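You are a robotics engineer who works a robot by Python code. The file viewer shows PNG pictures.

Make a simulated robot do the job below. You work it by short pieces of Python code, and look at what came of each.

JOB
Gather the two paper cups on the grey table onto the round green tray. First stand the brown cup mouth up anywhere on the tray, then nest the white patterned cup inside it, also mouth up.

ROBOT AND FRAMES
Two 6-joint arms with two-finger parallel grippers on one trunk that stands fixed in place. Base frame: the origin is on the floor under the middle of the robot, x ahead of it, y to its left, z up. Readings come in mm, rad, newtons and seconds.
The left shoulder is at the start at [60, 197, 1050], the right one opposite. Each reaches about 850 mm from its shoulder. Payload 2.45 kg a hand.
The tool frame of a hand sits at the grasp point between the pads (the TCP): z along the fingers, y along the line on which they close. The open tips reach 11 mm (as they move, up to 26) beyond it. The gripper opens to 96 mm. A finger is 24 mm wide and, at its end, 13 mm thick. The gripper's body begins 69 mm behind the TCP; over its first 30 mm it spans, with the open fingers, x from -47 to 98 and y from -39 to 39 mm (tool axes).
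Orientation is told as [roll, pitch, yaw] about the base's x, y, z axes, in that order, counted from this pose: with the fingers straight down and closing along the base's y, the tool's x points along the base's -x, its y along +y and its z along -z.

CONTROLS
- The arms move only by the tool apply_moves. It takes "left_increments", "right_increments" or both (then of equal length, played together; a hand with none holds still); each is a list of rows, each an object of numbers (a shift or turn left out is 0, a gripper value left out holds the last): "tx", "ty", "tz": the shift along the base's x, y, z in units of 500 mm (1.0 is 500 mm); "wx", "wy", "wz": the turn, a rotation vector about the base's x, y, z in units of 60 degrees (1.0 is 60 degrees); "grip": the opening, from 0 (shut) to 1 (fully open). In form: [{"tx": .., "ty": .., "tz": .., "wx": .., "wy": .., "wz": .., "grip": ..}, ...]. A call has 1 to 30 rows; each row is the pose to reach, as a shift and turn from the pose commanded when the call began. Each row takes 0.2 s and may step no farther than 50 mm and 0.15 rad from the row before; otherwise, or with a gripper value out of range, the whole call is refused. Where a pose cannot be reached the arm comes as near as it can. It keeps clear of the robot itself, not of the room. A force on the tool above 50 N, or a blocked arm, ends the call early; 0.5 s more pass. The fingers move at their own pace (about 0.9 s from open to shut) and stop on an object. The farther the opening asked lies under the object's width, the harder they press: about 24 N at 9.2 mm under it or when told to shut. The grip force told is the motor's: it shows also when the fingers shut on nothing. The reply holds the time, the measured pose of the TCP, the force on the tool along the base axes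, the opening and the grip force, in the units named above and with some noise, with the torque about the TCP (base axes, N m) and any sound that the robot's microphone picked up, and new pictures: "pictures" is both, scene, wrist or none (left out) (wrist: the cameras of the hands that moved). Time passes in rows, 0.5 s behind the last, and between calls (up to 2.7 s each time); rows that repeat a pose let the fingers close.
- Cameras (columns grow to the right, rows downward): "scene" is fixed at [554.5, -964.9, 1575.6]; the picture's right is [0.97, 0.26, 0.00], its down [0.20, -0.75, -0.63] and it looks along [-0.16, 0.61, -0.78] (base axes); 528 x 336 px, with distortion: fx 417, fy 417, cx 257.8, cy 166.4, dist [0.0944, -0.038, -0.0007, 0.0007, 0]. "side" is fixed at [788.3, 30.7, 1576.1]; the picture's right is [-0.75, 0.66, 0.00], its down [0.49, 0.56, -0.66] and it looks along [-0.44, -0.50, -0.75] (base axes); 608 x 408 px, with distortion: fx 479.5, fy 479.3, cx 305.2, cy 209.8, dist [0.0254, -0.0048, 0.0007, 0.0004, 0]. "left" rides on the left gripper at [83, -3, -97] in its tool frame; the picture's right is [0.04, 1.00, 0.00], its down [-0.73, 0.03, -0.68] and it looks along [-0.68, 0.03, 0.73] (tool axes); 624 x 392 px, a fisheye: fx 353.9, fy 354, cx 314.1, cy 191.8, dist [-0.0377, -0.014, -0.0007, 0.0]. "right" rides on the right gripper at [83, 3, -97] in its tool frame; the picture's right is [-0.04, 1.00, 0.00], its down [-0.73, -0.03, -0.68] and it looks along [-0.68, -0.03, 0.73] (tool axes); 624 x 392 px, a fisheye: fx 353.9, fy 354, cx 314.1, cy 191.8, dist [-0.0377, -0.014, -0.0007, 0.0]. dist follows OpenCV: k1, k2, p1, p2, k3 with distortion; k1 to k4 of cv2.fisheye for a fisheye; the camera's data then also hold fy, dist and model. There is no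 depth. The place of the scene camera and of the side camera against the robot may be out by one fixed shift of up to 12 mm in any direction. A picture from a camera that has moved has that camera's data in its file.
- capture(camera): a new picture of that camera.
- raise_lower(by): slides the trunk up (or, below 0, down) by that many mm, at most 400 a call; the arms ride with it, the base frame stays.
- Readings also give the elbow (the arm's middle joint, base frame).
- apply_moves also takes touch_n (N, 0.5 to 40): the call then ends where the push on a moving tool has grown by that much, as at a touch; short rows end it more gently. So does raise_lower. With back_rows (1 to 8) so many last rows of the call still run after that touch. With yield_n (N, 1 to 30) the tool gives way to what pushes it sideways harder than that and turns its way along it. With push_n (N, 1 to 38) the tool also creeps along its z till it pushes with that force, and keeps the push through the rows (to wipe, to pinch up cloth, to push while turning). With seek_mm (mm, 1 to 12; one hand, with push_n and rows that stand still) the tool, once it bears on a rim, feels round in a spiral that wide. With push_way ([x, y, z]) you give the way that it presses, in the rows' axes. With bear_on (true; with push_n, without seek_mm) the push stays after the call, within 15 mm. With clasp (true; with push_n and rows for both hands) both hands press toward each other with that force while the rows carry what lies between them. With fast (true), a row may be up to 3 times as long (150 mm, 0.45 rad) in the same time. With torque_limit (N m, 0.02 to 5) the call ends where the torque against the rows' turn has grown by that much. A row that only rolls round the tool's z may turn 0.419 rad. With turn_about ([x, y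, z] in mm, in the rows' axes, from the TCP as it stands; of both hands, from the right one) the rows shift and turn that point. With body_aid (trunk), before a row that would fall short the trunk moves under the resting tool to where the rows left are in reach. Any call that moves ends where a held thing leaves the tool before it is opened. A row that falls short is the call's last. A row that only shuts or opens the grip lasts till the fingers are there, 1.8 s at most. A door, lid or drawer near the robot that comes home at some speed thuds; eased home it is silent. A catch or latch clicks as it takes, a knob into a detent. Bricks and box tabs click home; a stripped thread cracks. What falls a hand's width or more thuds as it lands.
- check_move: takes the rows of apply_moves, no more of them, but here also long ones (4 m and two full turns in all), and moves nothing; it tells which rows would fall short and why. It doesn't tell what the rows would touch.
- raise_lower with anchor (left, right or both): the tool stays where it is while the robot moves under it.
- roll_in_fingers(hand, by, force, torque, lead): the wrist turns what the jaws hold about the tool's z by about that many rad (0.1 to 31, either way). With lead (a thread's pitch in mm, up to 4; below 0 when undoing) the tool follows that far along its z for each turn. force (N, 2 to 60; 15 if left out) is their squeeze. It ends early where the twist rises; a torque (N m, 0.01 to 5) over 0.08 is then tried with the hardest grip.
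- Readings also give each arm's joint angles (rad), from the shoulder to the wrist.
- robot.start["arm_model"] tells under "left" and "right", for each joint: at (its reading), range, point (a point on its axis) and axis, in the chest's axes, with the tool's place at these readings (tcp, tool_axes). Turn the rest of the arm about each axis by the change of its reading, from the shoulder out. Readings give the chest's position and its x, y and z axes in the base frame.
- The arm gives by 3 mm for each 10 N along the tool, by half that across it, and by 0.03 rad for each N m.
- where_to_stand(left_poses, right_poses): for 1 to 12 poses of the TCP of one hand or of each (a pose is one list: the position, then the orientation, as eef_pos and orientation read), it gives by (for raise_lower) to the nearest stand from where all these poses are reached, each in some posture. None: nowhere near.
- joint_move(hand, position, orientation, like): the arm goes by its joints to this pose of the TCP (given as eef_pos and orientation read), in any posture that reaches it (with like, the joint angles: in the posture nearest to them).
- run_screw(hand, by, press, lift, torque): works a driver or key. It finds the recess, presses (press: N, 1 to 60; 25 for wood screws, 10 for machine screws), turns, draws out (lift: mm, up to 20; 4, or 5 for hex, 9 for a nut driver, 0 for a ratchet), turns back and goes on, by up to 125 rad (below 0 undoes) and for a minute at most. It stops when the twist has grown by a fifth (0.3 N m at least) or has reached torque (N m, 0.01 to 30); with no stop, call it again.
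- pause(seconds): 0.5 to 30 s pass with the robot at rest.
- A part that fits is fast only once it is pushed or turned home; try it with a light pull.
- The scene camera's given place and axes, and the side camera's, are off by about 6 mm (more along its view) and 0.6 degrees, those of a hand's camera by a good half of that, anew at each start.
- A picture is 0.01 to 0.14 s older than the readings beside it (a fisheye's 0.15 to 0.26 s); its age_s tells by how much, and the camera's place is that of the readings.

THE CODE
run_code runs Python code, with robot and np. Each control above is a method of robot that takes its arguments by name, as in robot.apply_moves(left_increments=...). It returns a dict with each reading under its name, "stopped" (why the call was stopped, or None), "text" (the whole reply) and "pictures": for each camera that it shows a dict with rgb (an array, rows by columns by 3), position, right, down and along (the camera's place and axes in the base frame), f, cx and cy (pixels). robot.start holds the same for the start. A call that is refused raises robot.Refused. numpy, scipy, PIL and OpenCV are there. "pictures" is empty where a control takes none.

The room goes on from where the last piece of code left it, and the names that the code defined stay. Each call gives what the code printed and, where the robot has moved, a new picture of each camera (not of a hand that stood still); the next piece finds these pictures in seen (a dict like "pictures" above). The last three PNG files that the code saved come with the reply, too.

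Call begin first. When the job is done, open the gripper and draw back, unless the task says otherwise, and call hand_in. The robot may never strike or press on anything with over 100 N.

Request:
begin()

```text
The code runs in /workdir/runs/start0.
clock: 0.0
left_eef_pos: [475.9, -33.5, 1075.5]
left_orientation: [0.0, 0.002, 0.002]
left_wrist_force: [0.6, -0.4, 0.4]
left_wrist_torque: [0.03, 0.01, 0.04]
left_finger_gap: 96.0
left_finger_force: 0.1
left_joint angles: [-0.628, 0.682, 0.0, 1.304, -0.286, 1.375, 0.717]
left_elbow: [252.2, 149.5, 1320.2]
right_eef_pos: [388.4, -454.0, 1067.0]
right_orientation: [-0.001, 0.001, -0.001]
right_wrist_force: [0.0, 0.4, 0.4]
right_wrist_torque: [-0.02, 0.03, 0.03]
right_finger_gap: 96.0
right_finger_force: 0.1
right_joint angles: [0.45, 0.126, 0.0, 1.62, -0.33, 1.255, -0.37]
right_elbow: [129.5, -341.6, 1346.9]
trunk travel left (down, up): [-525.0, 65.0]
chest position: [0.2, -1.0, 1049.2]
chest axes: [[1.0, 0.0002, -0.0005], [-0.0002, 1.0, 0.0], [0.0005, 0.0, 1.0]]
at 0 s; pictures: scene, right, left, side
```

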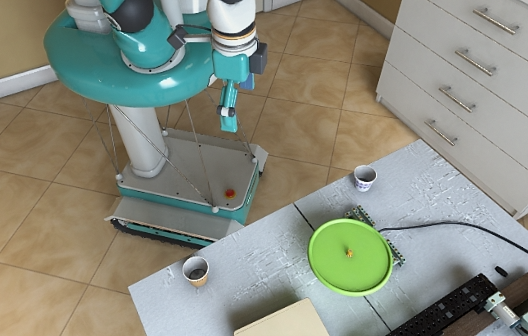

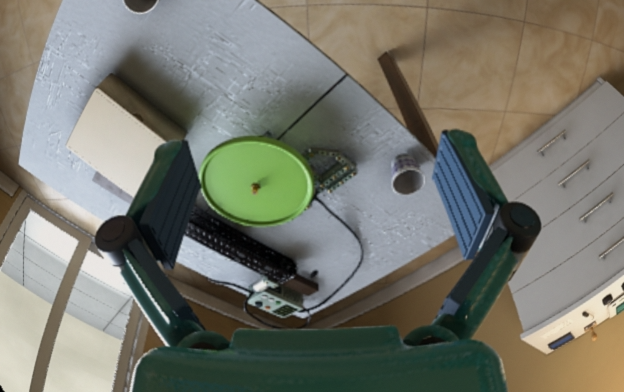

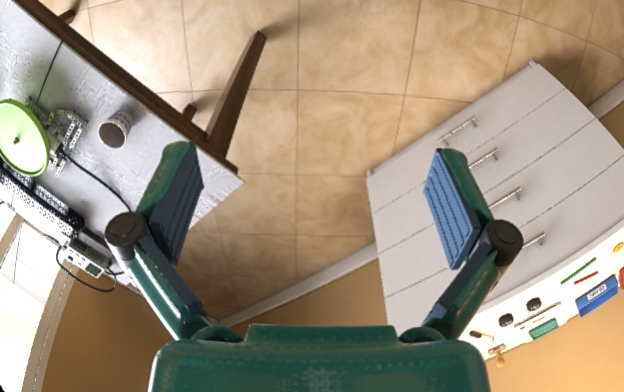

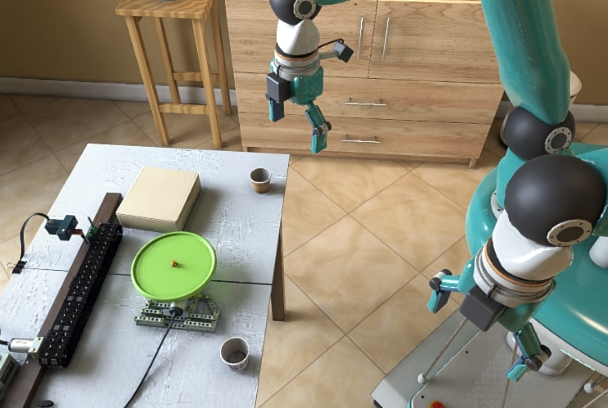

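```python
import cv2, numpy as np
from PIL import Image
S=robot.start
print(S.keys())
for k,p in S['pictures'].items():
    print(k,{a:(b if a!='rgb' else b.shape) for a,b in p.items()})
print(S['arm_model'])
def up(p,name,box=None,s=3):
    im=p['rgb']
    if box: im=im[box[1]:box[3],box[0]:box[2]]
    im=cv2.resize(im,None,fx=s,fy=s,interpolation=cv2.INTER_CUBIC)
    Image.fromarray(im).save(name)
up(S['pictures']['scene'],'a.png',(120,130,528,336),3)
up(S['pictures']['side'],'b.png',(0,130,320,408),4)
up(S['pictures']['right'],'c.png',(60,0,480,340),3)
```

```text
dict_keys(['stopped', 'text', 'clock', 'left_eef_pos', 'left_orientation', 'left_wrist_force', 'left_wrist_torque', 'left_finger_gap', 'left_finger_force', 'left_joint angles', 'left_elbow', 'right_eef_pos', 'right_orientation', 'right_wrist_force', 'right_wrist_torque', 'right_finger_gap', 'right_finger_force', 'right_joint angles', 'right_elbow', 'trunk travel left (down, up)', 'chest position', 'chest axes', 'pictures', 'arm_model'])
scene {'position': array([ 554.5, -964.9, 1575.6]), 'right': array([0.9668, 0.2555, 0.    ]), 'down': array([ 0.1982, -0.75  , -0.631 ]), 'along': array([-0.1612,  0.61  , -0.7758]), 'f': 417.0, 'cx': 257.8, 'cy': 166.4, 'fy': 417.0, 'dist': array([ 0.0944, -0.038 , -0.0007,  0.0007,  0.    ]), 'model': 'radial', 'age_s': 0.041, 'rgb': (336, 528, 3)}
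right {'position': array([ 306.2, -450.5, 1162.1]), 'right': array([ 4.010e-02,  9.992e-01, -1.000e-04]), 'down': array([ 0.734 , -0.0293,  0.6786]), 'along': array([ 0.678 , -0.0273, -0.7345]), 'f': 353.9, 'cx': 314.1, 'cy': 191.8, 'fy': 354.0, 'dist': array([-0.0377, -0.014 , -0.0007,  0.    ]), 'model': 'fisheye', 'age_s': 0.211, 'rgb': (392, 624, 3)}
left {'position': array([ 392.7,  -36. , 1172.1]), 'right': array([-0.0393,  0.9993, -0.0012]), 'down': array([0.7334, 0.0296, 0.6792]), 'along': array([ 0.6787,  0.0258, -0.734 ]), 'f': 353.9, 'cx': 314.1, 'cy': 191.8, 'fy': 354.0, 'dist': array([-0.0377, -0.014 , -0.0007,  0.    ]), 'model': 'fisheye', 'age_s': 0.2, 'rgb': (392, 624, 3)}
side {'position': array([ 788.3,   30.7, 1576.1]), 'right': array([-0.7532,  0.6577,  0.    ]), 'down': array([ 0.4927,  0.5643, -0.6624]), 'along': array([-0.4357, -0.499 , -0.7491]), 'f': 479.5, 'cx': 305.2, 'cy': 209.8, 'fy': 479.3, 'dist': array([ 0.0254, -0.0048,  0.0007,  0.0004,  0.    ]), 'model': 'radial', 'age_s': 0.031, 'rgb': (408, 608, 3)}
{'left': {'at': [-0.62884, 0.68242, 0.0, 1.30324, -0.28676, 1.37497, 0.71698], 'range': [[-2.25147, 2.25147], [-1.46608, 2.05949], [0.0, 0.0], [0.03491, 2.56563], [-2.86234, 2.86234], [-2.00713, 2.00713], [-3.00197, 3.00197]], 'point': [[59.5, 143.0, -147.0], [59.4, 197.2, 1.5], [110.6, 189.0, 87.5], [252.3, 146.8, 272.8], [331.4, 91.2, 288.5], [475.0, -33.7, 251.0], [475.1, -33.7, 181.0]], 'axis': [[-0.0005, 0.3429, 0.9394], [0.5884, 0.7596, -0.277], [0.0, 0.0, 0.0], [0.5884, 0.7596, -0.277], [-0.7402, 0.6439, 0.1936], [0.6564, 0.7544, 0.0004], [-0.001, 0.0003, 1.0]], 'slides': [False, False, False, False, False, False, False], 'tcp': [475.2, -33.7, 29.4], 'tool_axes': [[-1.0, -0.0008, -0.001], [-0.0008, 1.0, -0.0003], [0.001, -0.0003,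 -1.0]]}, 'right': {'at': [0.45082, 0.12514, 0.0, 1.62054, -0.33039, 1.25507, -0.36984], 'range': [[-2.25147, 2.25147], [-1.46608, 2.05949], [0.0, 0.0], [0.03491, 2.56563], [-2.86234, 2.86234], [-2.00713, 2.00713], [-3.00197, 3.00197]], 'point': [[59.5, -142.9, -147.0], [59.4, -197.2, 1.5], [70.7, -236.5, 93.3], [128.6, -341.0, 298.0], [215.0, -386.9, 301.6], [386.9, -453.5, 241.5], [387.0, -453.5, 171.5]], 'axis': [[0.0005, 0.3429, -0.9394], [0.4356, 0.8455, 0.3088], [0.0, 0.0, 0.0], [0.4356, 0.8455, 0.3088], [0.8866, -0.3435, -0.31], [0.3614, 0.9324, 0.0004], [0.0006, 0.0002, -1.0]], 'slides': [False, False, False, False, False, False, False], 'tcp': [387.1, -453.5, 19.9], 'tool_axes': [[-1.0, -0.0001, -0.0006], [-0.0001, 1.0, 0.0002], [0.0006, 0.0002, -1.0]]}}
at 0 s; pictures: a.png, b.png, c.png
```

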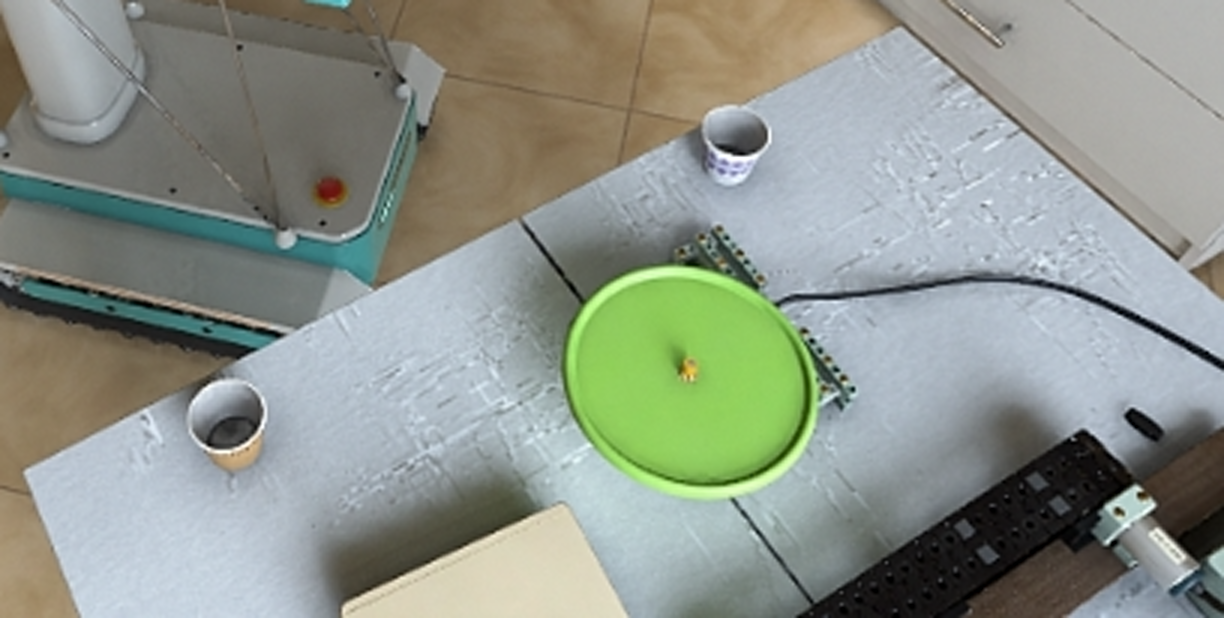

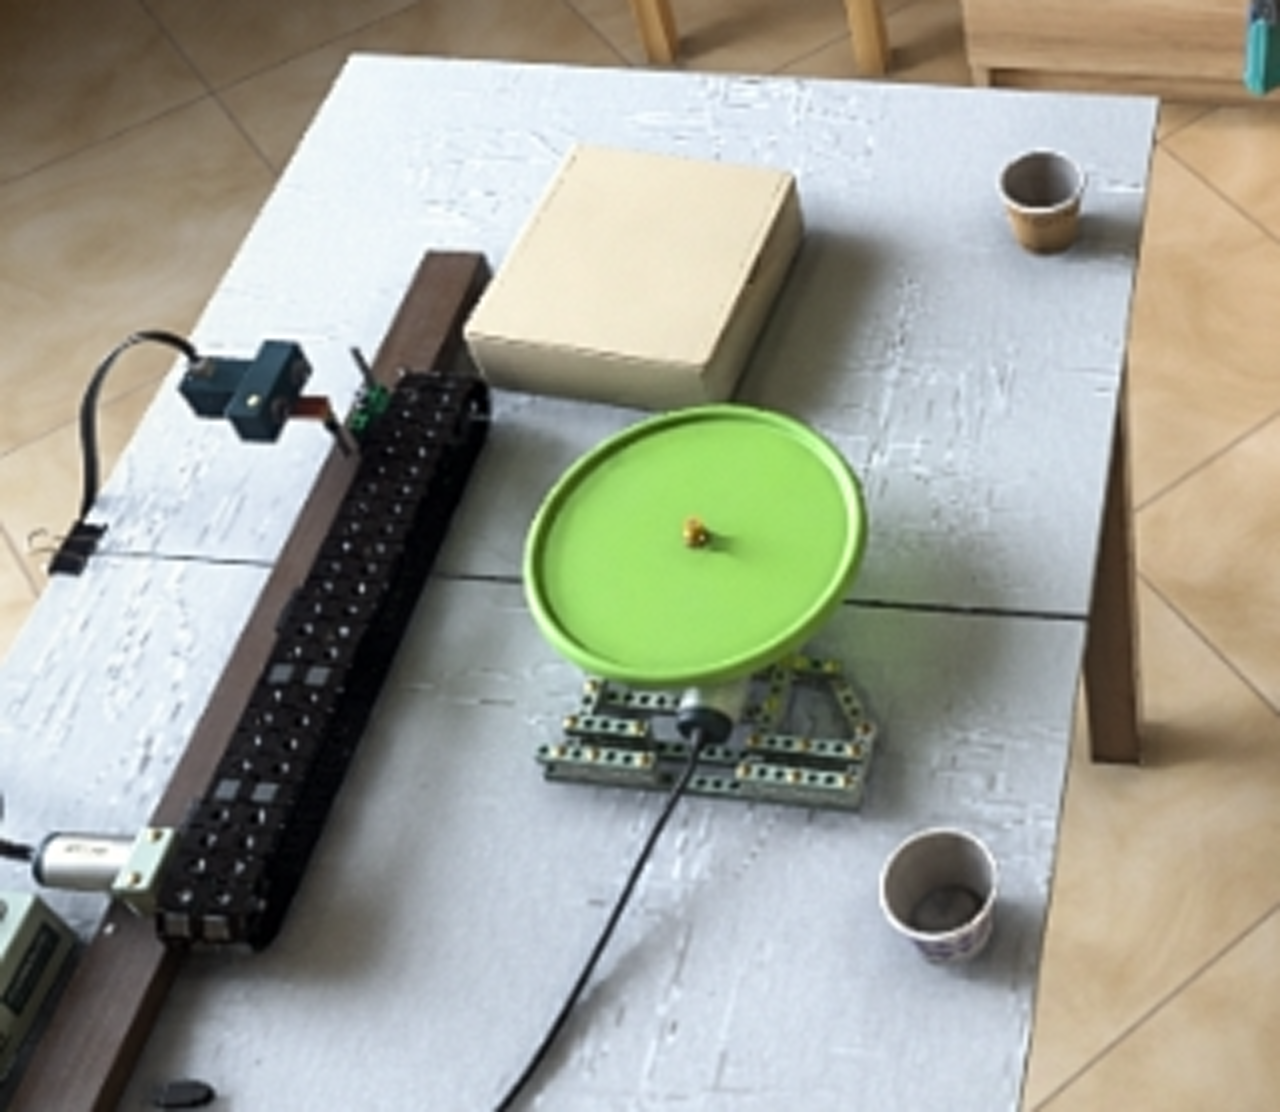

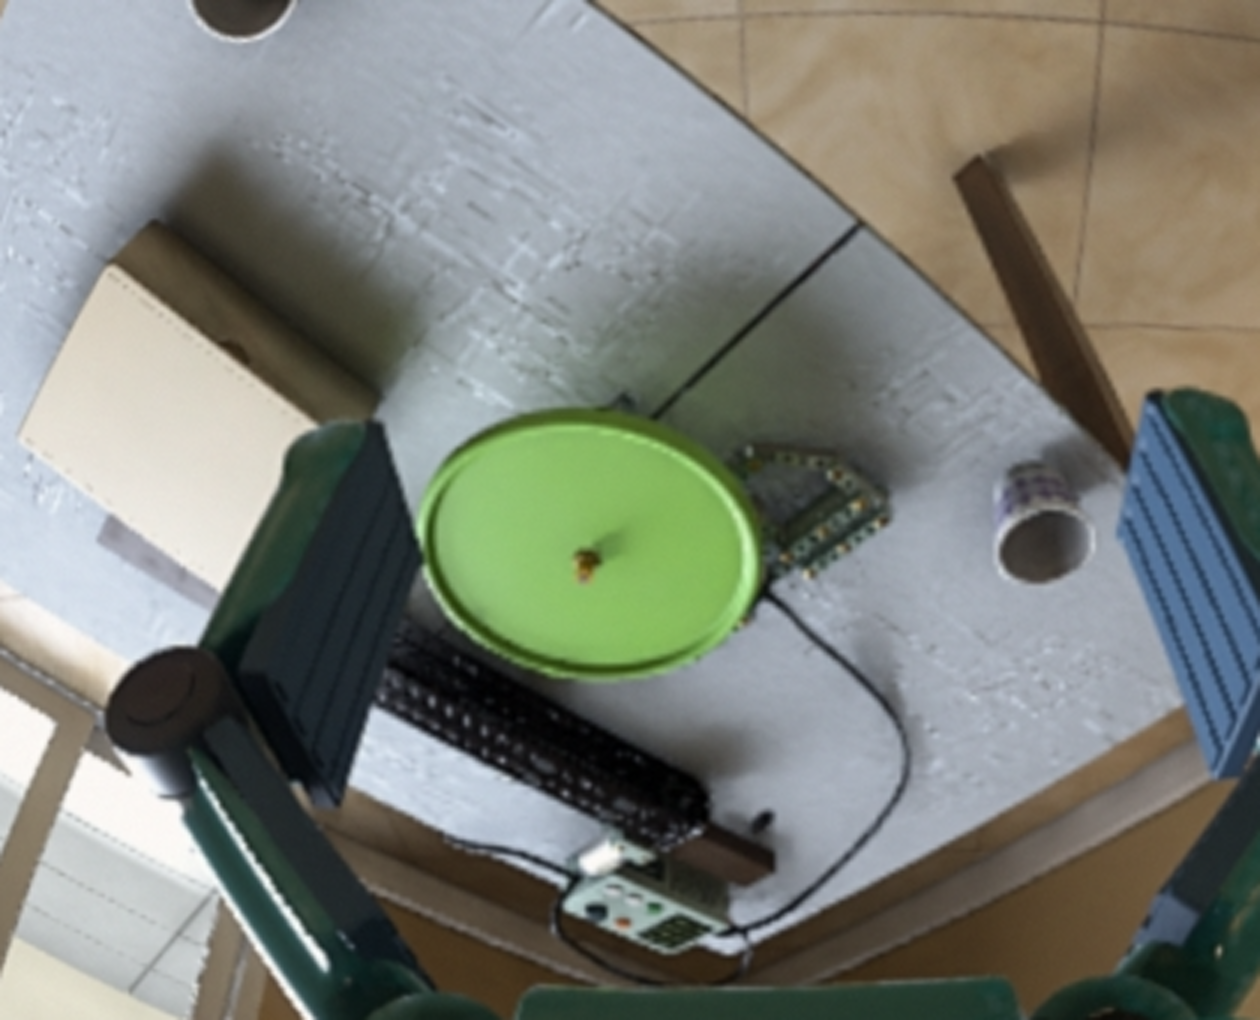

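```python
def ray(p,u,v):
    K=np.array([[p['f'],0,p['cx']],[0,p['fy'],p['cy']],[0,0,1.]])
    pt=np.array([[[u,v]]],float)
    if p['model']=='fisheye': x,y=cv2.fisheye.undistortPoints(pt,K,np.array(p['dist'],float).reshape(4,1))[0,0]
    else: x,y=cv2.undistortPoints(pt,K,np.array(p['dist'],float))[0,0]
    d=x*p['right']+y*p['down']+p['along']
    return np.array(p['position'],float),d/np.linalg.norm(d)
def proj(p,P):
    P=np.atleast_2d(np.array(P,float))-p['position']
    C=np.stack([P@p['right'],P@p['down'],P@p['along']],1)
    K=np.array([[p['f'],0,p['cx']],[0,p['fy'],p['cy']],[0,0,1.]])
    if p['model']=='fisheye':
        r=np.hypot(C[:,0],C[:,1]);th=np.arctan2(r,C[:,2]);k=p['dist']
        td=th*(1+k[0]*th**2+k[1]*th**4+k[2]*th**6+k[3]*th**8)
        s=td/np.maximum(r,1e-9)
        return np.stack([p['f']*C[:,0]*s+p['cx'],p['fy']*C[:,1]*s+p['cy']],1)
    return cv2.projectPoints(C,np.zeros(3),np.zeros(3),K,np.array(p['dist'],float))[0][:,0]
def tri(obs):
    A=np.zeros((3,3));b=np.zeros(3);R=[]
    for p,u,v in obs:
        o,d=ray(p,u,v);M=np.eye(3)-np.outer(d,d);A+=M;b+=M@o;R.append((o,M))
    X=np.linalg.solve(A,b)
    return X.round(1),[round(float(np.linalg.norm(M@(X-o))),1) for o,M in R]
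def onz(p,u,v,z):
    o,d=ray(p,u,v);return o+d*(z-o[2])/d[2]
P=S['pictures']
sc,sd,rr,ll=P['scene'],P['side'],P['right'],P['left']
def A(u,v): return (sc,120+(u+.5)/3-.5,130+(v+.5)/3-.5)
def B(u,v): return (sd,(u+.5)/4-.5,130+(v+.5)/4-.5)
def C(u,v): return (rr,60+(u+.5)/3-.5,(v+.5)/3-.5)
print('pin',tri([A(688,370),B(696,533),C(586,566)]))
print('brown rim',tri([A(227,415),B(1042,181)]))
print('white rim',tri([A(736,130),B(938,881),C(1044,542)]))
print('seam edge',tri([A(521,219),B(1087,618),C(861,224)]))
print('corner',tri([A(25,469),B(1158,98)]))
print('tray c',tri([A(692,382),B(695,543),C(592,547)]))
ims=[]
for i in range(6):
    r=robot.capture(camera='side')
    if i==0: print(r.keys(), r['text'])
    p=r['pictures']['side']
    ims.append(cv2.resize(p['rgb'][225:340,120:235],None,fx=4,fy=4,interpolation=cv2.INTER_CUBIC))
    r=robot.pause(seconds=1); print(r['clock'])
Image.fromarray(np.vstack([np.hstack(ims[:3]),np.hstack(ims[3:])])).save('a.png')
```

```text
pin (array([ 625.6, -540.3,  813.4]), [6.0, 1.0, 6.1])
brown rim (array([ 340.9, -638.3,  797.3]), [1.9, 1.9])
white rim (array([ 637.3, -323.9,  799.4]), [11.7, 2.4, 11.9])
seam edge (array([ 491. , -411.8,  754.5]), [6.4, 1.8, 7.2])
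corner (array([ 210.5, -689.9,  751. ]), [3.1, 3.1])
tray c (array([ 627.8, -541.4,  801.3]), [7.8, 3.4, 7.5])
dict_keys(['stopped', 'text', 'taken', 'pictures']) taken
1.0
2.0
3.0
4.0
5.0
6.0
at 6 s; pictures: scene, side, a.png
```

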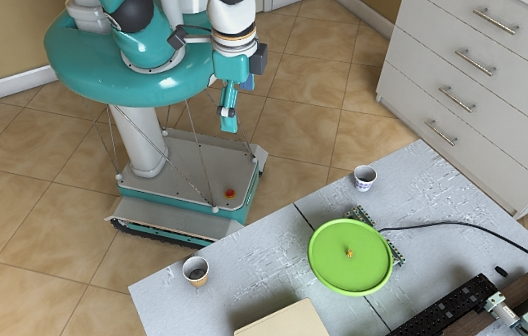

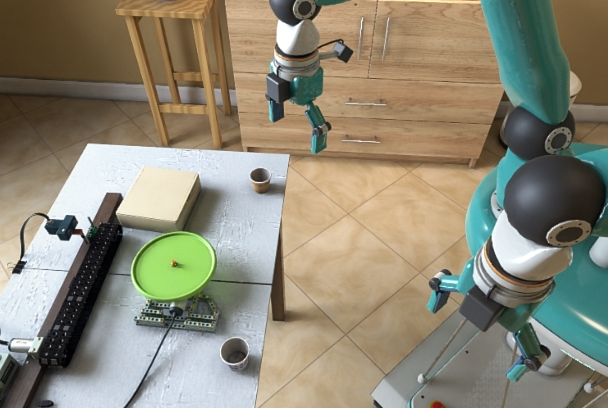

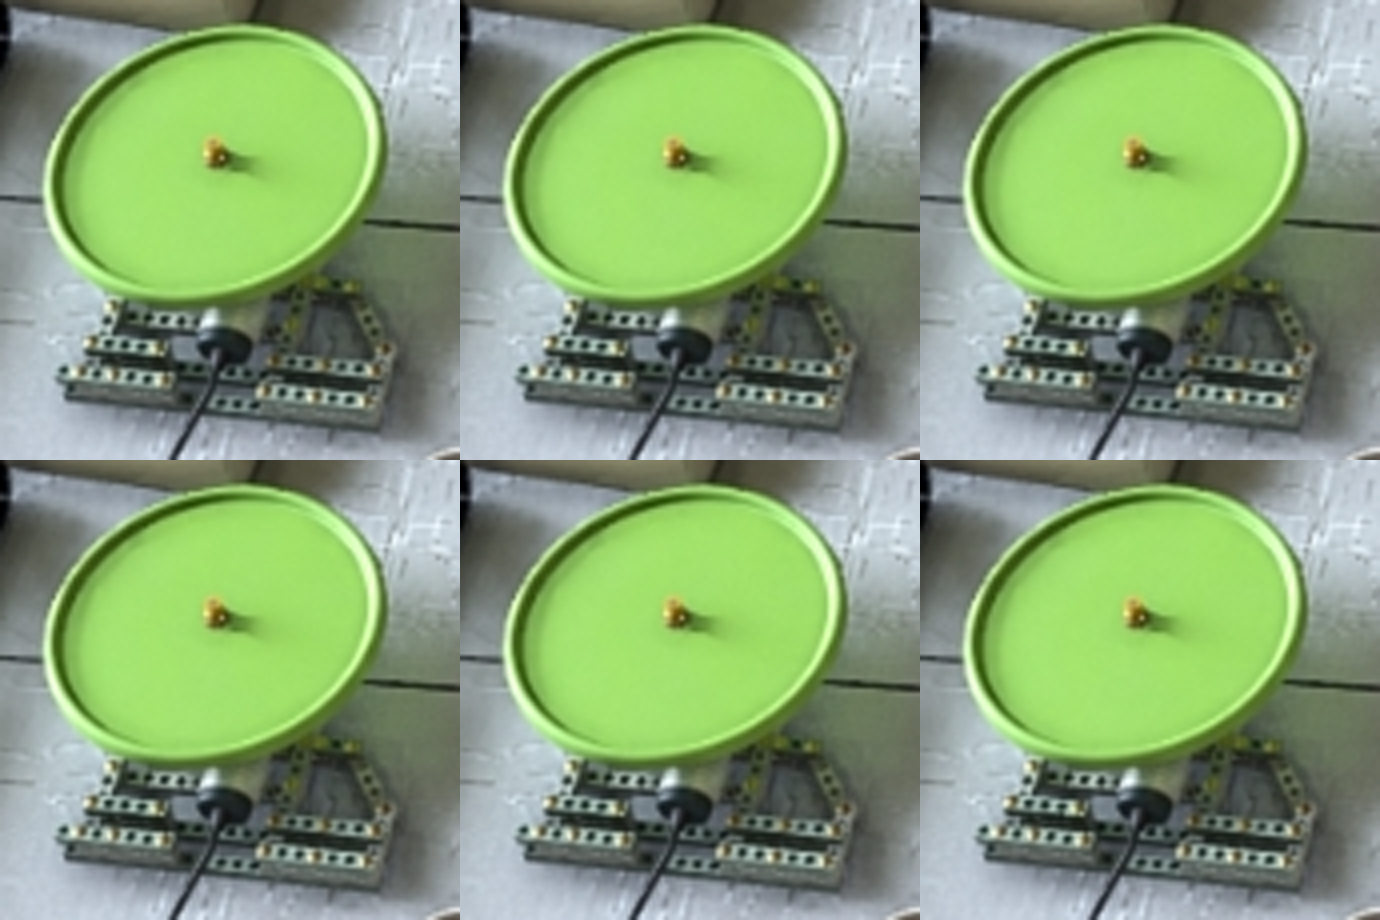

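```python
from scipy.spatial.transform import Rotation as Rot
R0=np.diag([-1.,1,-1])
def Rof(rpy): return Rot.from_euler('xyz',rpy)
cmd={'p':np.array(S['right_eef_pos'],float),'R':Rof([0,0,0])}
last=S
def rows_to(p,rpy,grip=None,step=35,astep=0.11,hold=0,nmin=1):
    dp=np.array(p,float)-cmd['p']; rv=(Rof(rpy)*cmd['R'].inv()).as_rotvec()
    n=max(nmin,int(np.ceil(np.linalg.norm(dp)/step)),int(np.ceil(np.linalg.norm(rv)/astep)))
    rows=[]
    for i in list(range(1,n+1))+[n]*hold:
        s=i/n
        d=dict(zip(['tx','ty','tz'],map(float,dp*s/500)));d.update(zip(['wx','wy','wz'],map(float,rv*s/np.radians(60))))
        if grip is not None: d['grip']=float(grip)
        rows.append(d)
    return rows
def show(r):
    print({k:(np.round(r[k],3).tolist() if k!='stopped' else r[k]) for k in ['stopped','clock','right_eef_pos','right_orientation','right_wrist_force','right_finger_gap','right_finger_force']})
def go(p,rpy,grip=None,step=35,astep=0.11,hold=1,nmin=1,verbose=False,**kw):
    global last
    rows=rows_to(p,rpy,grip,step,astep,hold,nmin)
    r=robot.apply_moves(right_increments=rows,**kw); last=r
    if r['stopped'] or np.linalg.norm(np.array(r['right_eef_pos'])-p)>5:
        cmd['p']=np.array(r['right_eef_pos'],float);cmd['R']=Rof(r['right_orientation']); print(r['text'])
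    else:
        cmd['p']=np.array(p,float);cmd['R']=Rof(rpy)
        if verbose: print(r['text'])
        else: show(r)
    return r
def cap(c='right'): return robot.capture(camera=c)['pictures'][c]
d2r=np.radians
for p,o in [([310,-590,900],[0,0,d2r(-57)]),([341,-638,785],[0,d2r(-20),d2r(-57)]),([590,-520,840],[0,d2r(-20),d2r(-31)]),([590,-520,930],[0,d2r(-20),d2r(-31)]),([637,-324,790],[0,d2r(-20),d2r(-12)]),([637,-324,920],[0,d2r(-20),d2r(-12)])]:
    print(p,robot.check_move(right_increments=rows_to(p,o,step=1000,astep=3))['text'])
r=go([310,-590,900],[0,0,d2r(-57)],hold=2,verbose=True)
V={}
V['b1']=cap()
```

```text
[310, -590, 900] every row is in reach
[341, -638, 785] every row is in reach
[590, -520, 840] every row is in reach
[590, -520, 930] every row is in reach
[637, -324, 790] every row is in reach
[637, -324, 920] every row is in reach
clock: 9.2
left_eef_pos: [476.0, -33.7, 1075.0]
left_orientation: [0.0, 0.002, 0.002]
left_wrist_force: [-0.7, 0.2, 0.6]
left_mean force: [-0.07, -0.04, 0.45]
left_wrist_torque: [-0.01, -0.02, -0.01]
left_finger_gap: 96.0
left_finger_force: 0.1
left_joint angles: [-0.628, 0.684, 0.0, 1.302, -0.286, 1.375, 0.717]
left_elbow: [252.2, 149.5, 1320.2]
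right_eef_pos: [309.8, -589.0, 900.7]
right_orientation: [0.005, 0.002, -0.989]
right_wrist_force: [-0.1, -0.8, 0.6]
right_mean force: [-0.57, -0.28, 0.06]
right_wrist_torque: [0.01, -0.03, 0.0]
right_finger_gap: 96.0
right_finger_force: 0.1
right_joint angles: [0.942, 0.367, 0.0, 1.672, -0.271, 0.836, 0.201]
right_elbow: [149.7, -415.0, 1284.5]
right joints allow a turn about the tool's z of: [2.793, -3.142]
trunk travel left (down, up): [-525.0, 65.0]
chest position: [0.1, -0.9, 1049.2]
chest axes: [[1.0, 0.0001, -0.0005], [-0.0001, 1.0, -0.0001], [0.0005, 0.0001, 1.0]]
at 9 s; pictures: scene, right, side
```

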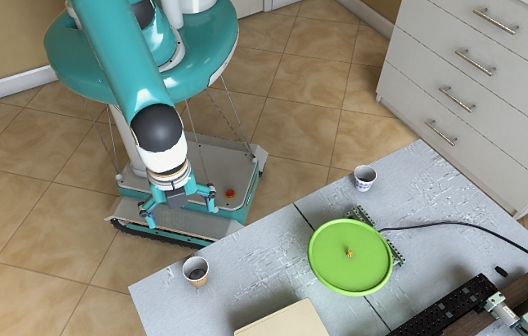

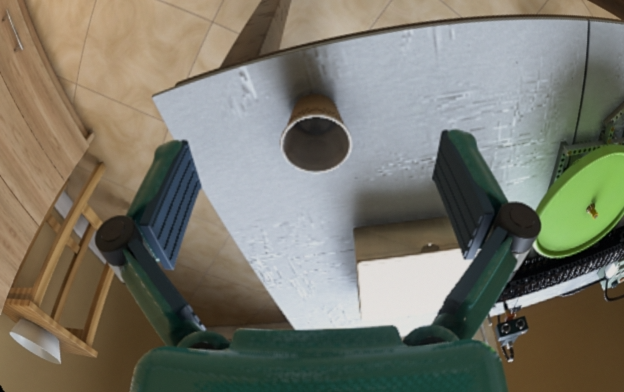

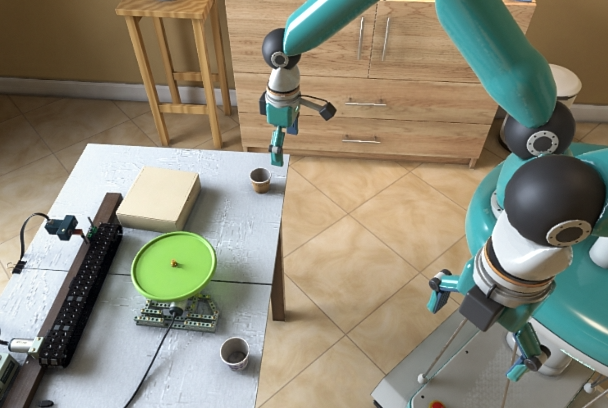

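```python
go([300,-575,840],[0,d2r(-15),d2r(-57)],hold=3); V['b2']=cap()
go([341,-638,870],[0,d2r(15),d2r(-57)],hold=3); V['b3']=cap()
go([305,-630,850],[0,d2r(-10),d2r(-20)],hold=3); V['b4']=cap()
def crop(p,c,half=70,s=4):
    u,v=np.round(proj(p,c)[0]).astype(int)
    im=np.pad(p['rgb'],((half,half),(half,half),(0,0)))[v:v+2*half,u:u+2*half]
    return cv2.resize(im,None,fx=s,fy=s,interpolation=cv2.INTER_CUBIC),(u-half,v-half)
t=[crop(V[k],[341,-638,780],90,4) for k in ['b1','b2','b3','b4']]
print([x[1] for x in t])
Image.fromarray(np.vstack([np.hstack([t[0][0],t[1][0]]),np.hstack([t[2][0],t[3][0]])])).save('a.png')
```

```text
{'stopped': None, 'clock': 10.6, 'right_eef_pos': [299.3, -574.4, 838.5], 'right_orientation': [0.003, -0.259, -0.996], 'right_wrist_force': [0.2, 0.7, 1.1], 'right_finger_gap': 96.0, 'right_finger_force': 0.0}
{'stopped': None, 'clock': 12.4, 'right_eef_pos': [339.9, -637.0, 869.3], 'right_orientation': [0.002, 0.261, -0.998], 'right_wrist_force': [0.4, 0.4, -1.1], 'right_finger_gap': 96.0, 'right_finger_force': 0.1}
{'stopped': None, 'clock': 14.6, 'right_eef_pos': [304.1, -628.7, 850.3], 'right_orientation': [-0.005, -0.173, -0.345], 'right_wrist_force': [-0.5, -0.8, 0.1], 'right_finger_gap': 96.0, 'right_finger_force': 0.0}
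[(np.int64(226), np.int64(44)), (np.int64(230), np.int64(81)), (np.int64(227), np.int64(24)), (np.int64(233), np.int64(36))]
at 15 s; pictures: scene, right, side, a.png
```

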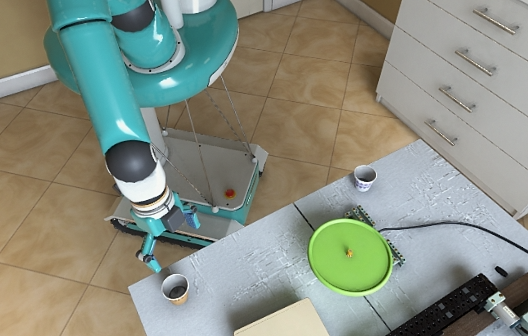

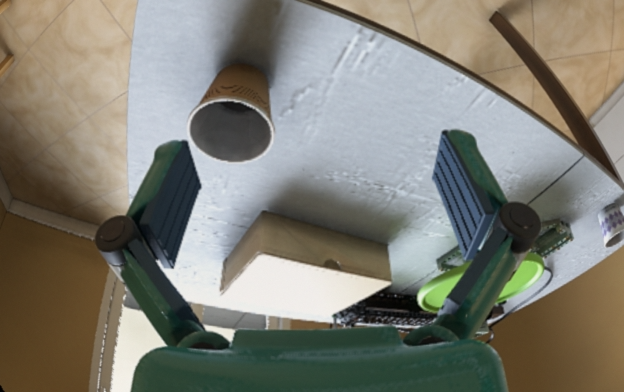

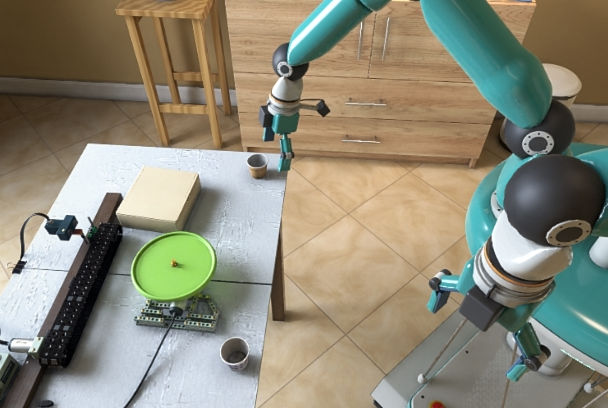

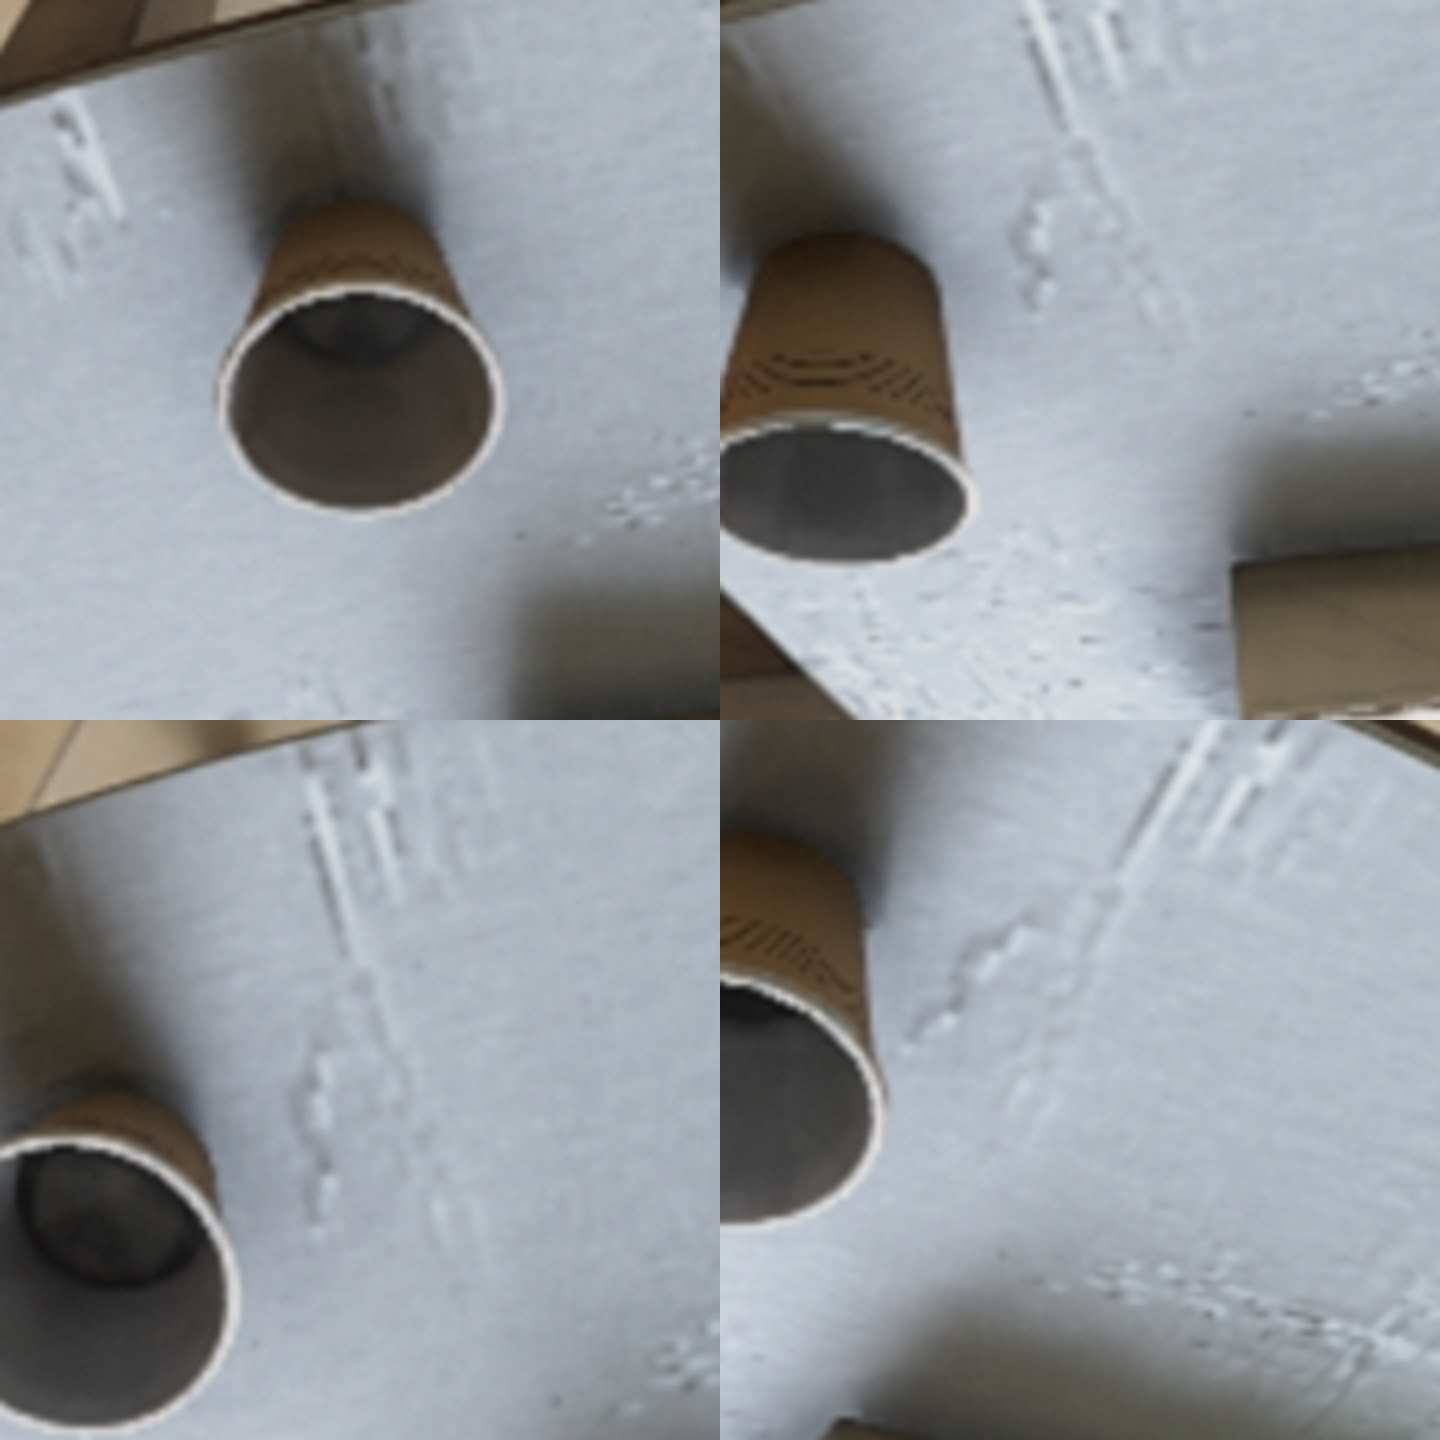

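```python
robot.pause(seconds=2)
V['b5']=cap(); s1=cap('scene'); s2=cap('side')
print(np.abs(V['b5']['rgb'].astype(int)-V['b4']['rgb']).mean())
print(tri([(s1,176,286),(s2,257,161)]))
print(tri([(V['b4'],231,131),(V['b3'],244,165),(V['b2'],259,203)]))
t=[crop(V[k],[305,-675,780],75,4) for k in ['b2','b3','b4','b5']]
print([x[1] for x in t])
Image.fromarray(np.vstack([np.hstack([t[0][0],t[1][0]]),np.hstack([t[2][0],t[3][0]])])).save('a.png')
```

```text
5.451646443833944
(array([ 317.1, -681.9,  796. ]), [1.6, 1.6])
(array([ 319.3, -685.9,  785.2]), [0.7, 1.8, 1.1])
[(np.int64(170), np.int64(109)), (np.int64(161), np.int64(61)), (np.int64(160), np.int64(26)), (np.int64(159), np.int64(26))]
at 17 s; pictures: scene, side, a.png
```

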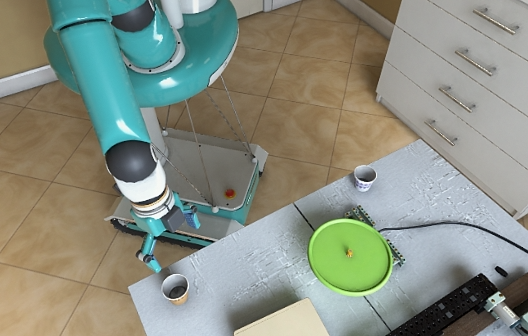

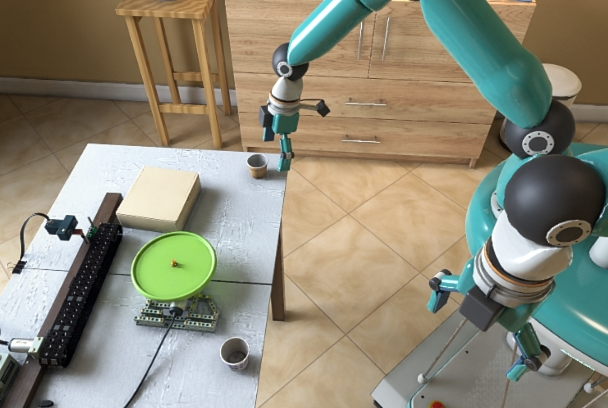

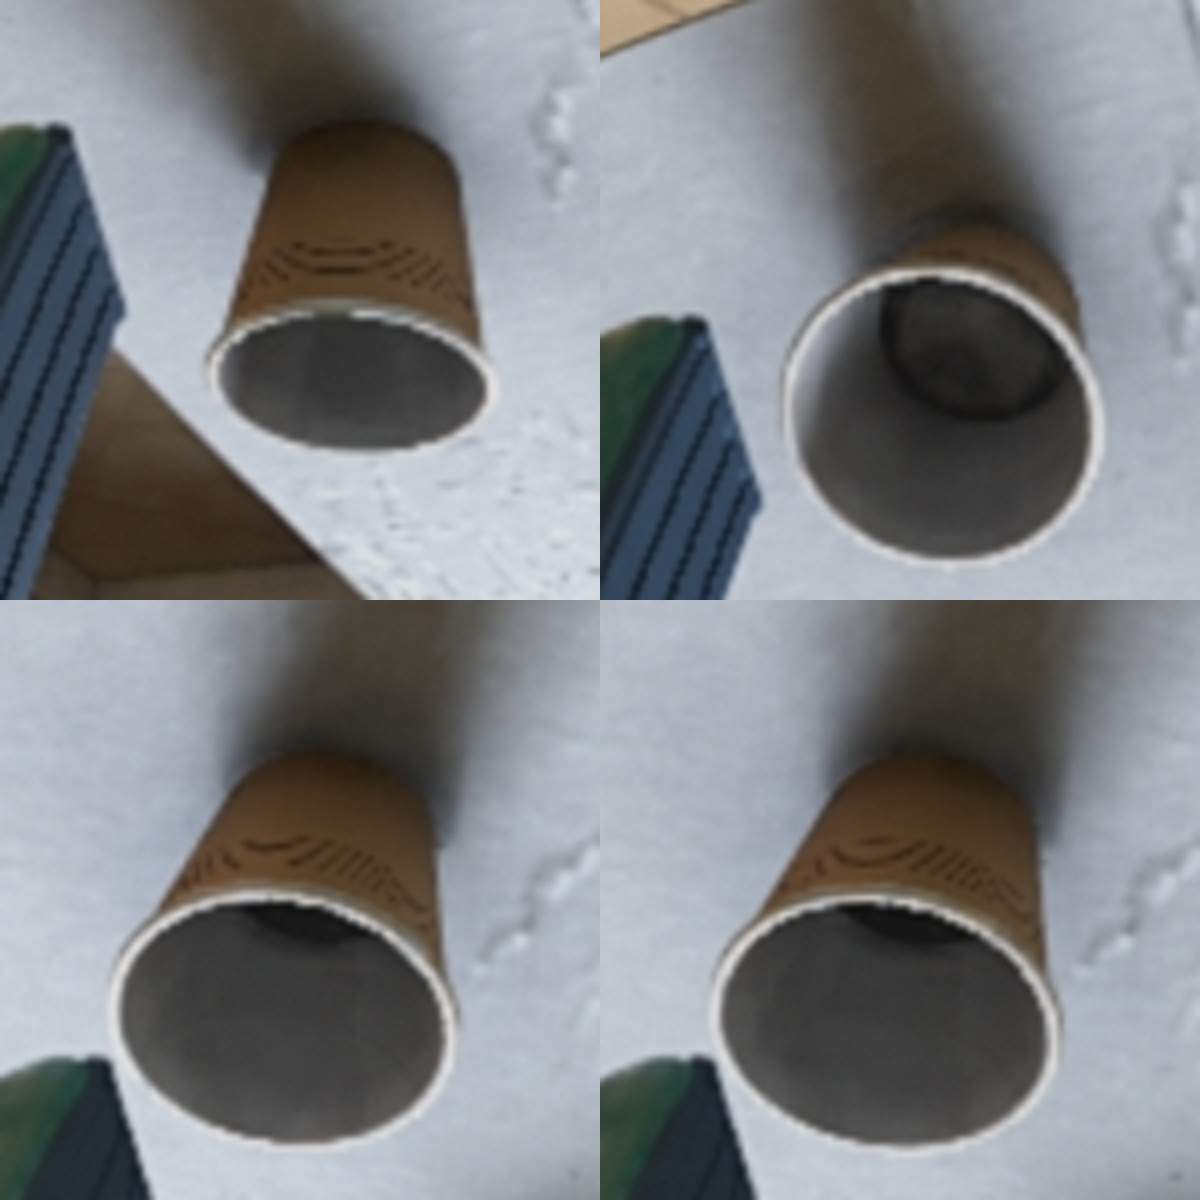

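```python
from scipy.optimize import least_squares
from scipy.ndimage import map_coordinates, gaussian_filter
def circ(c,n=72,ang=None):
    a=np.linspace(0,2*np.pi,n,endpoint=False) if ang is None else ang
    return np.stack([c[0]+c[3]*np.cos(a),c[1]+c[3]*np.sin(a),np.full(len(a),c[2])],1)
def ridge(p,c,w):
    uv=proj(p,circ(c)); t=np.roll(uv,-1,0)-np.roll(uv,1,0); t/=np.linalg.norm(t,axis=1)[:,None]; n=np.stack([t[:,1],-t[:,0]],1)
    g=p['rgb'].astype(float).mean(2); g=gaussian_filter(g,0.7)-gaussian_filter(g,2.2)
    s=np.arange(-w,w+.01,.2); pts=[]
    for q,m in zip(uv,n):
        L=q+s[:,None]*m; val=map_coordinates(g,[L[:,1],L[:,0]],order=3,mode='nearest'); i=val.argmax()
        if 0<i<len(s)-1 and val[i]>6: pts.append(L[i])
    return np.array(pts)
def fitpts(views,ptsl,c0,fix={}):
    rays=[np.array([ray(p,*q)[1] for q in pts]) for p,pts in zip(views,ptsl)]
    free=[i for i in range(4) if i not in fix]
    def full(x):
        c=np.array(c0,float);c[free]=x
        for i,v in fix.items(): c[i]=v
        return c
    def res(x):
        c=full(x);out=[]
        for p,D in zip(views,rays):
            o=p['position'];X=o+D*((c[2]-o[2])/D[:,2])[:,None]
            out.append(np.hypot(X[:,0]-c[0],X[:,1]-c[1])-c[3])
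        return np.concatenate(out)
    r=least_squares(res,np.array(c0,float)[free],loss='soft_l1',f_scale=0.4)
    return full(r.x),np.median(np.abs(r.fun))
def fitrim(views,c0,ws=(6,4,2.5),fix={}):
    c=np.array(c0,float)
    for w in ws:
        pl=[ridge(p,c,w) for p in views]
        c,e=fitpts(views,pl,c,fix)
    return c.round(2),round(e,2),[len(x) for x in pl]
def overlay(p,circs,center,half=75,s=4):
    im,(u0,v0)=crop(p,center,half,s); im=im.copy()
    for c in circs:
        for q in proj(p,circ(c,48)):
            cv2.circle(im,(int(round((q[0]-u0+.5)*s-.5)),int(round((q[1]-v0+.5)*s-.5))),1,(255,0,0),-1)
    return im
vs=[V[k] for k in ['b2','b3','b5']]
cb,e,n=fitrim(vs,[319,-686,786,24]);print(cb,e,n)
for p in vs: print(fitrim([p],cb,fix={2:cb[2]}), fitrim([p],cb,fix={3:cb[3]}))
print(fitrim([V['b1']],[343,-642,cb[2],cb[3]],fix={2:cb[2]}))
Image.fromarray(np.hstack([overlay(p,[cb,[cb[0],cb[1],740,17]],cb[:3]-[0,0,15],60,4) for p in vs])).save('a.png')
```

```text
[ 319.7  -686.88  786.89   24.76] 0.41 [69, 72, 72]
(array([ 319.46, -686.49,  786.89,   24.84]), np.float64(0.35), [72]) (array([ 319.17, -685.7 ,  787.38,   24.76]), np.float64(0.33), [72])
(array([ 319.24, -687.41,  786.89,   24.7 ]), np.float64(0.1), [72]) (array([ 319.26, -687.62,  786.46,   24.76]), np.float64(0.1), [72])
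(array([ 320.29, -686.67,  786.89,   24.73]), np.float64(0.16), [71]) (array([ 320.43, -686.79,  786.71,   24.76]), np.float64(0.11), [71])
(array([ 343.64, -643.13,  786.89,   25.02]), np.float64(0.1), [72])
at 17 s; pictures: a.png
```

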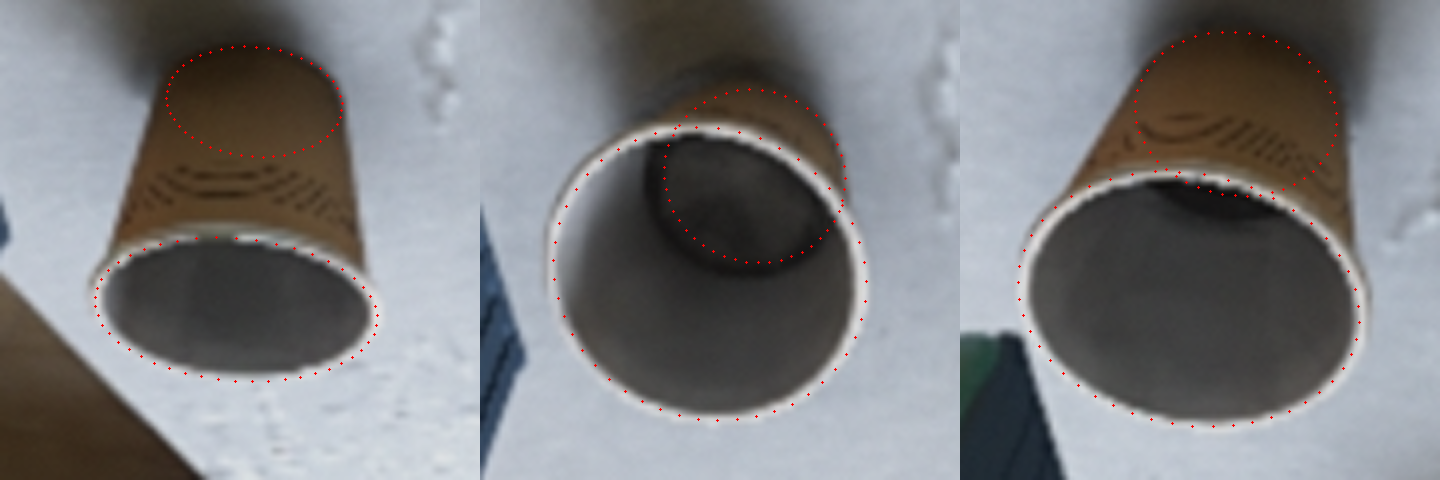

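```python
go([330,-600,910],[0,d2r(-10),d2r(-20)],hold=0)
go([540,-490,900],[0,d2r(-10),d2r(-30)],hold=4); V['t1']=cap()
go([570,-560,900],[0,d2r(-5),d2r(5)],hold=4); V['t2']=cap()
go([570,-440,880],[0,d2r(-15),d2r(-55)],hold=4); V['t3']=cap()
Image.fromarray(np.vstack([cv2.resize(V[k]['rgb'],None,fx=1.6,fy=1.6,interpolation=cv2.INTER_CUBIC) for k in ['t1','t2','t3']])).save('a.png')
```

```text
{'stopped': None, 'clock': 17.7, 'right_eef_pos': [330.4, -598.1, 910.7], 'right_orientation': [0.0, -0.175, -0.348], 'right_wrist_force': [0.0, 0.2, 0.3], 'right_finger_gap': 96.0, 'right_finger_force': 0.0}
{'stopped': None, 'clock': 19.9, 'right_eef_pos': [538.7, -490.8, 900.5], 'right_orientation': [0.0, -0.169, -0.522], 'right_wrist_force': [0.0, 0.5, 0.5], 'right_finger_gap': 96.0, 'right_finger_force': 0.0}
{'stopped': None, 'clock': 22.2, 'right_eef_pos': [569.3, -560.0, 901.8], 'right_orientation': [0.002, -0.087, 0.085], 'right_wrist_force': [0.2, -0.1, 0.5], 'right_finger_gap': 96.0, 'right_finger_force': 0.1}
{'stopped': None, 'clock': 25.1, 'right_eef_pos': [571.2, -438.8, 880.2], 'right_orientation': [-0.004, -0.266, -0.96], 'right_wrist_force': [0.0, 0.1, -0.1], 'right_finger_gap': 96.0, 'right_finger_force': 0.0}
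at 25 s; pictures: scene, right, side, a.png
```

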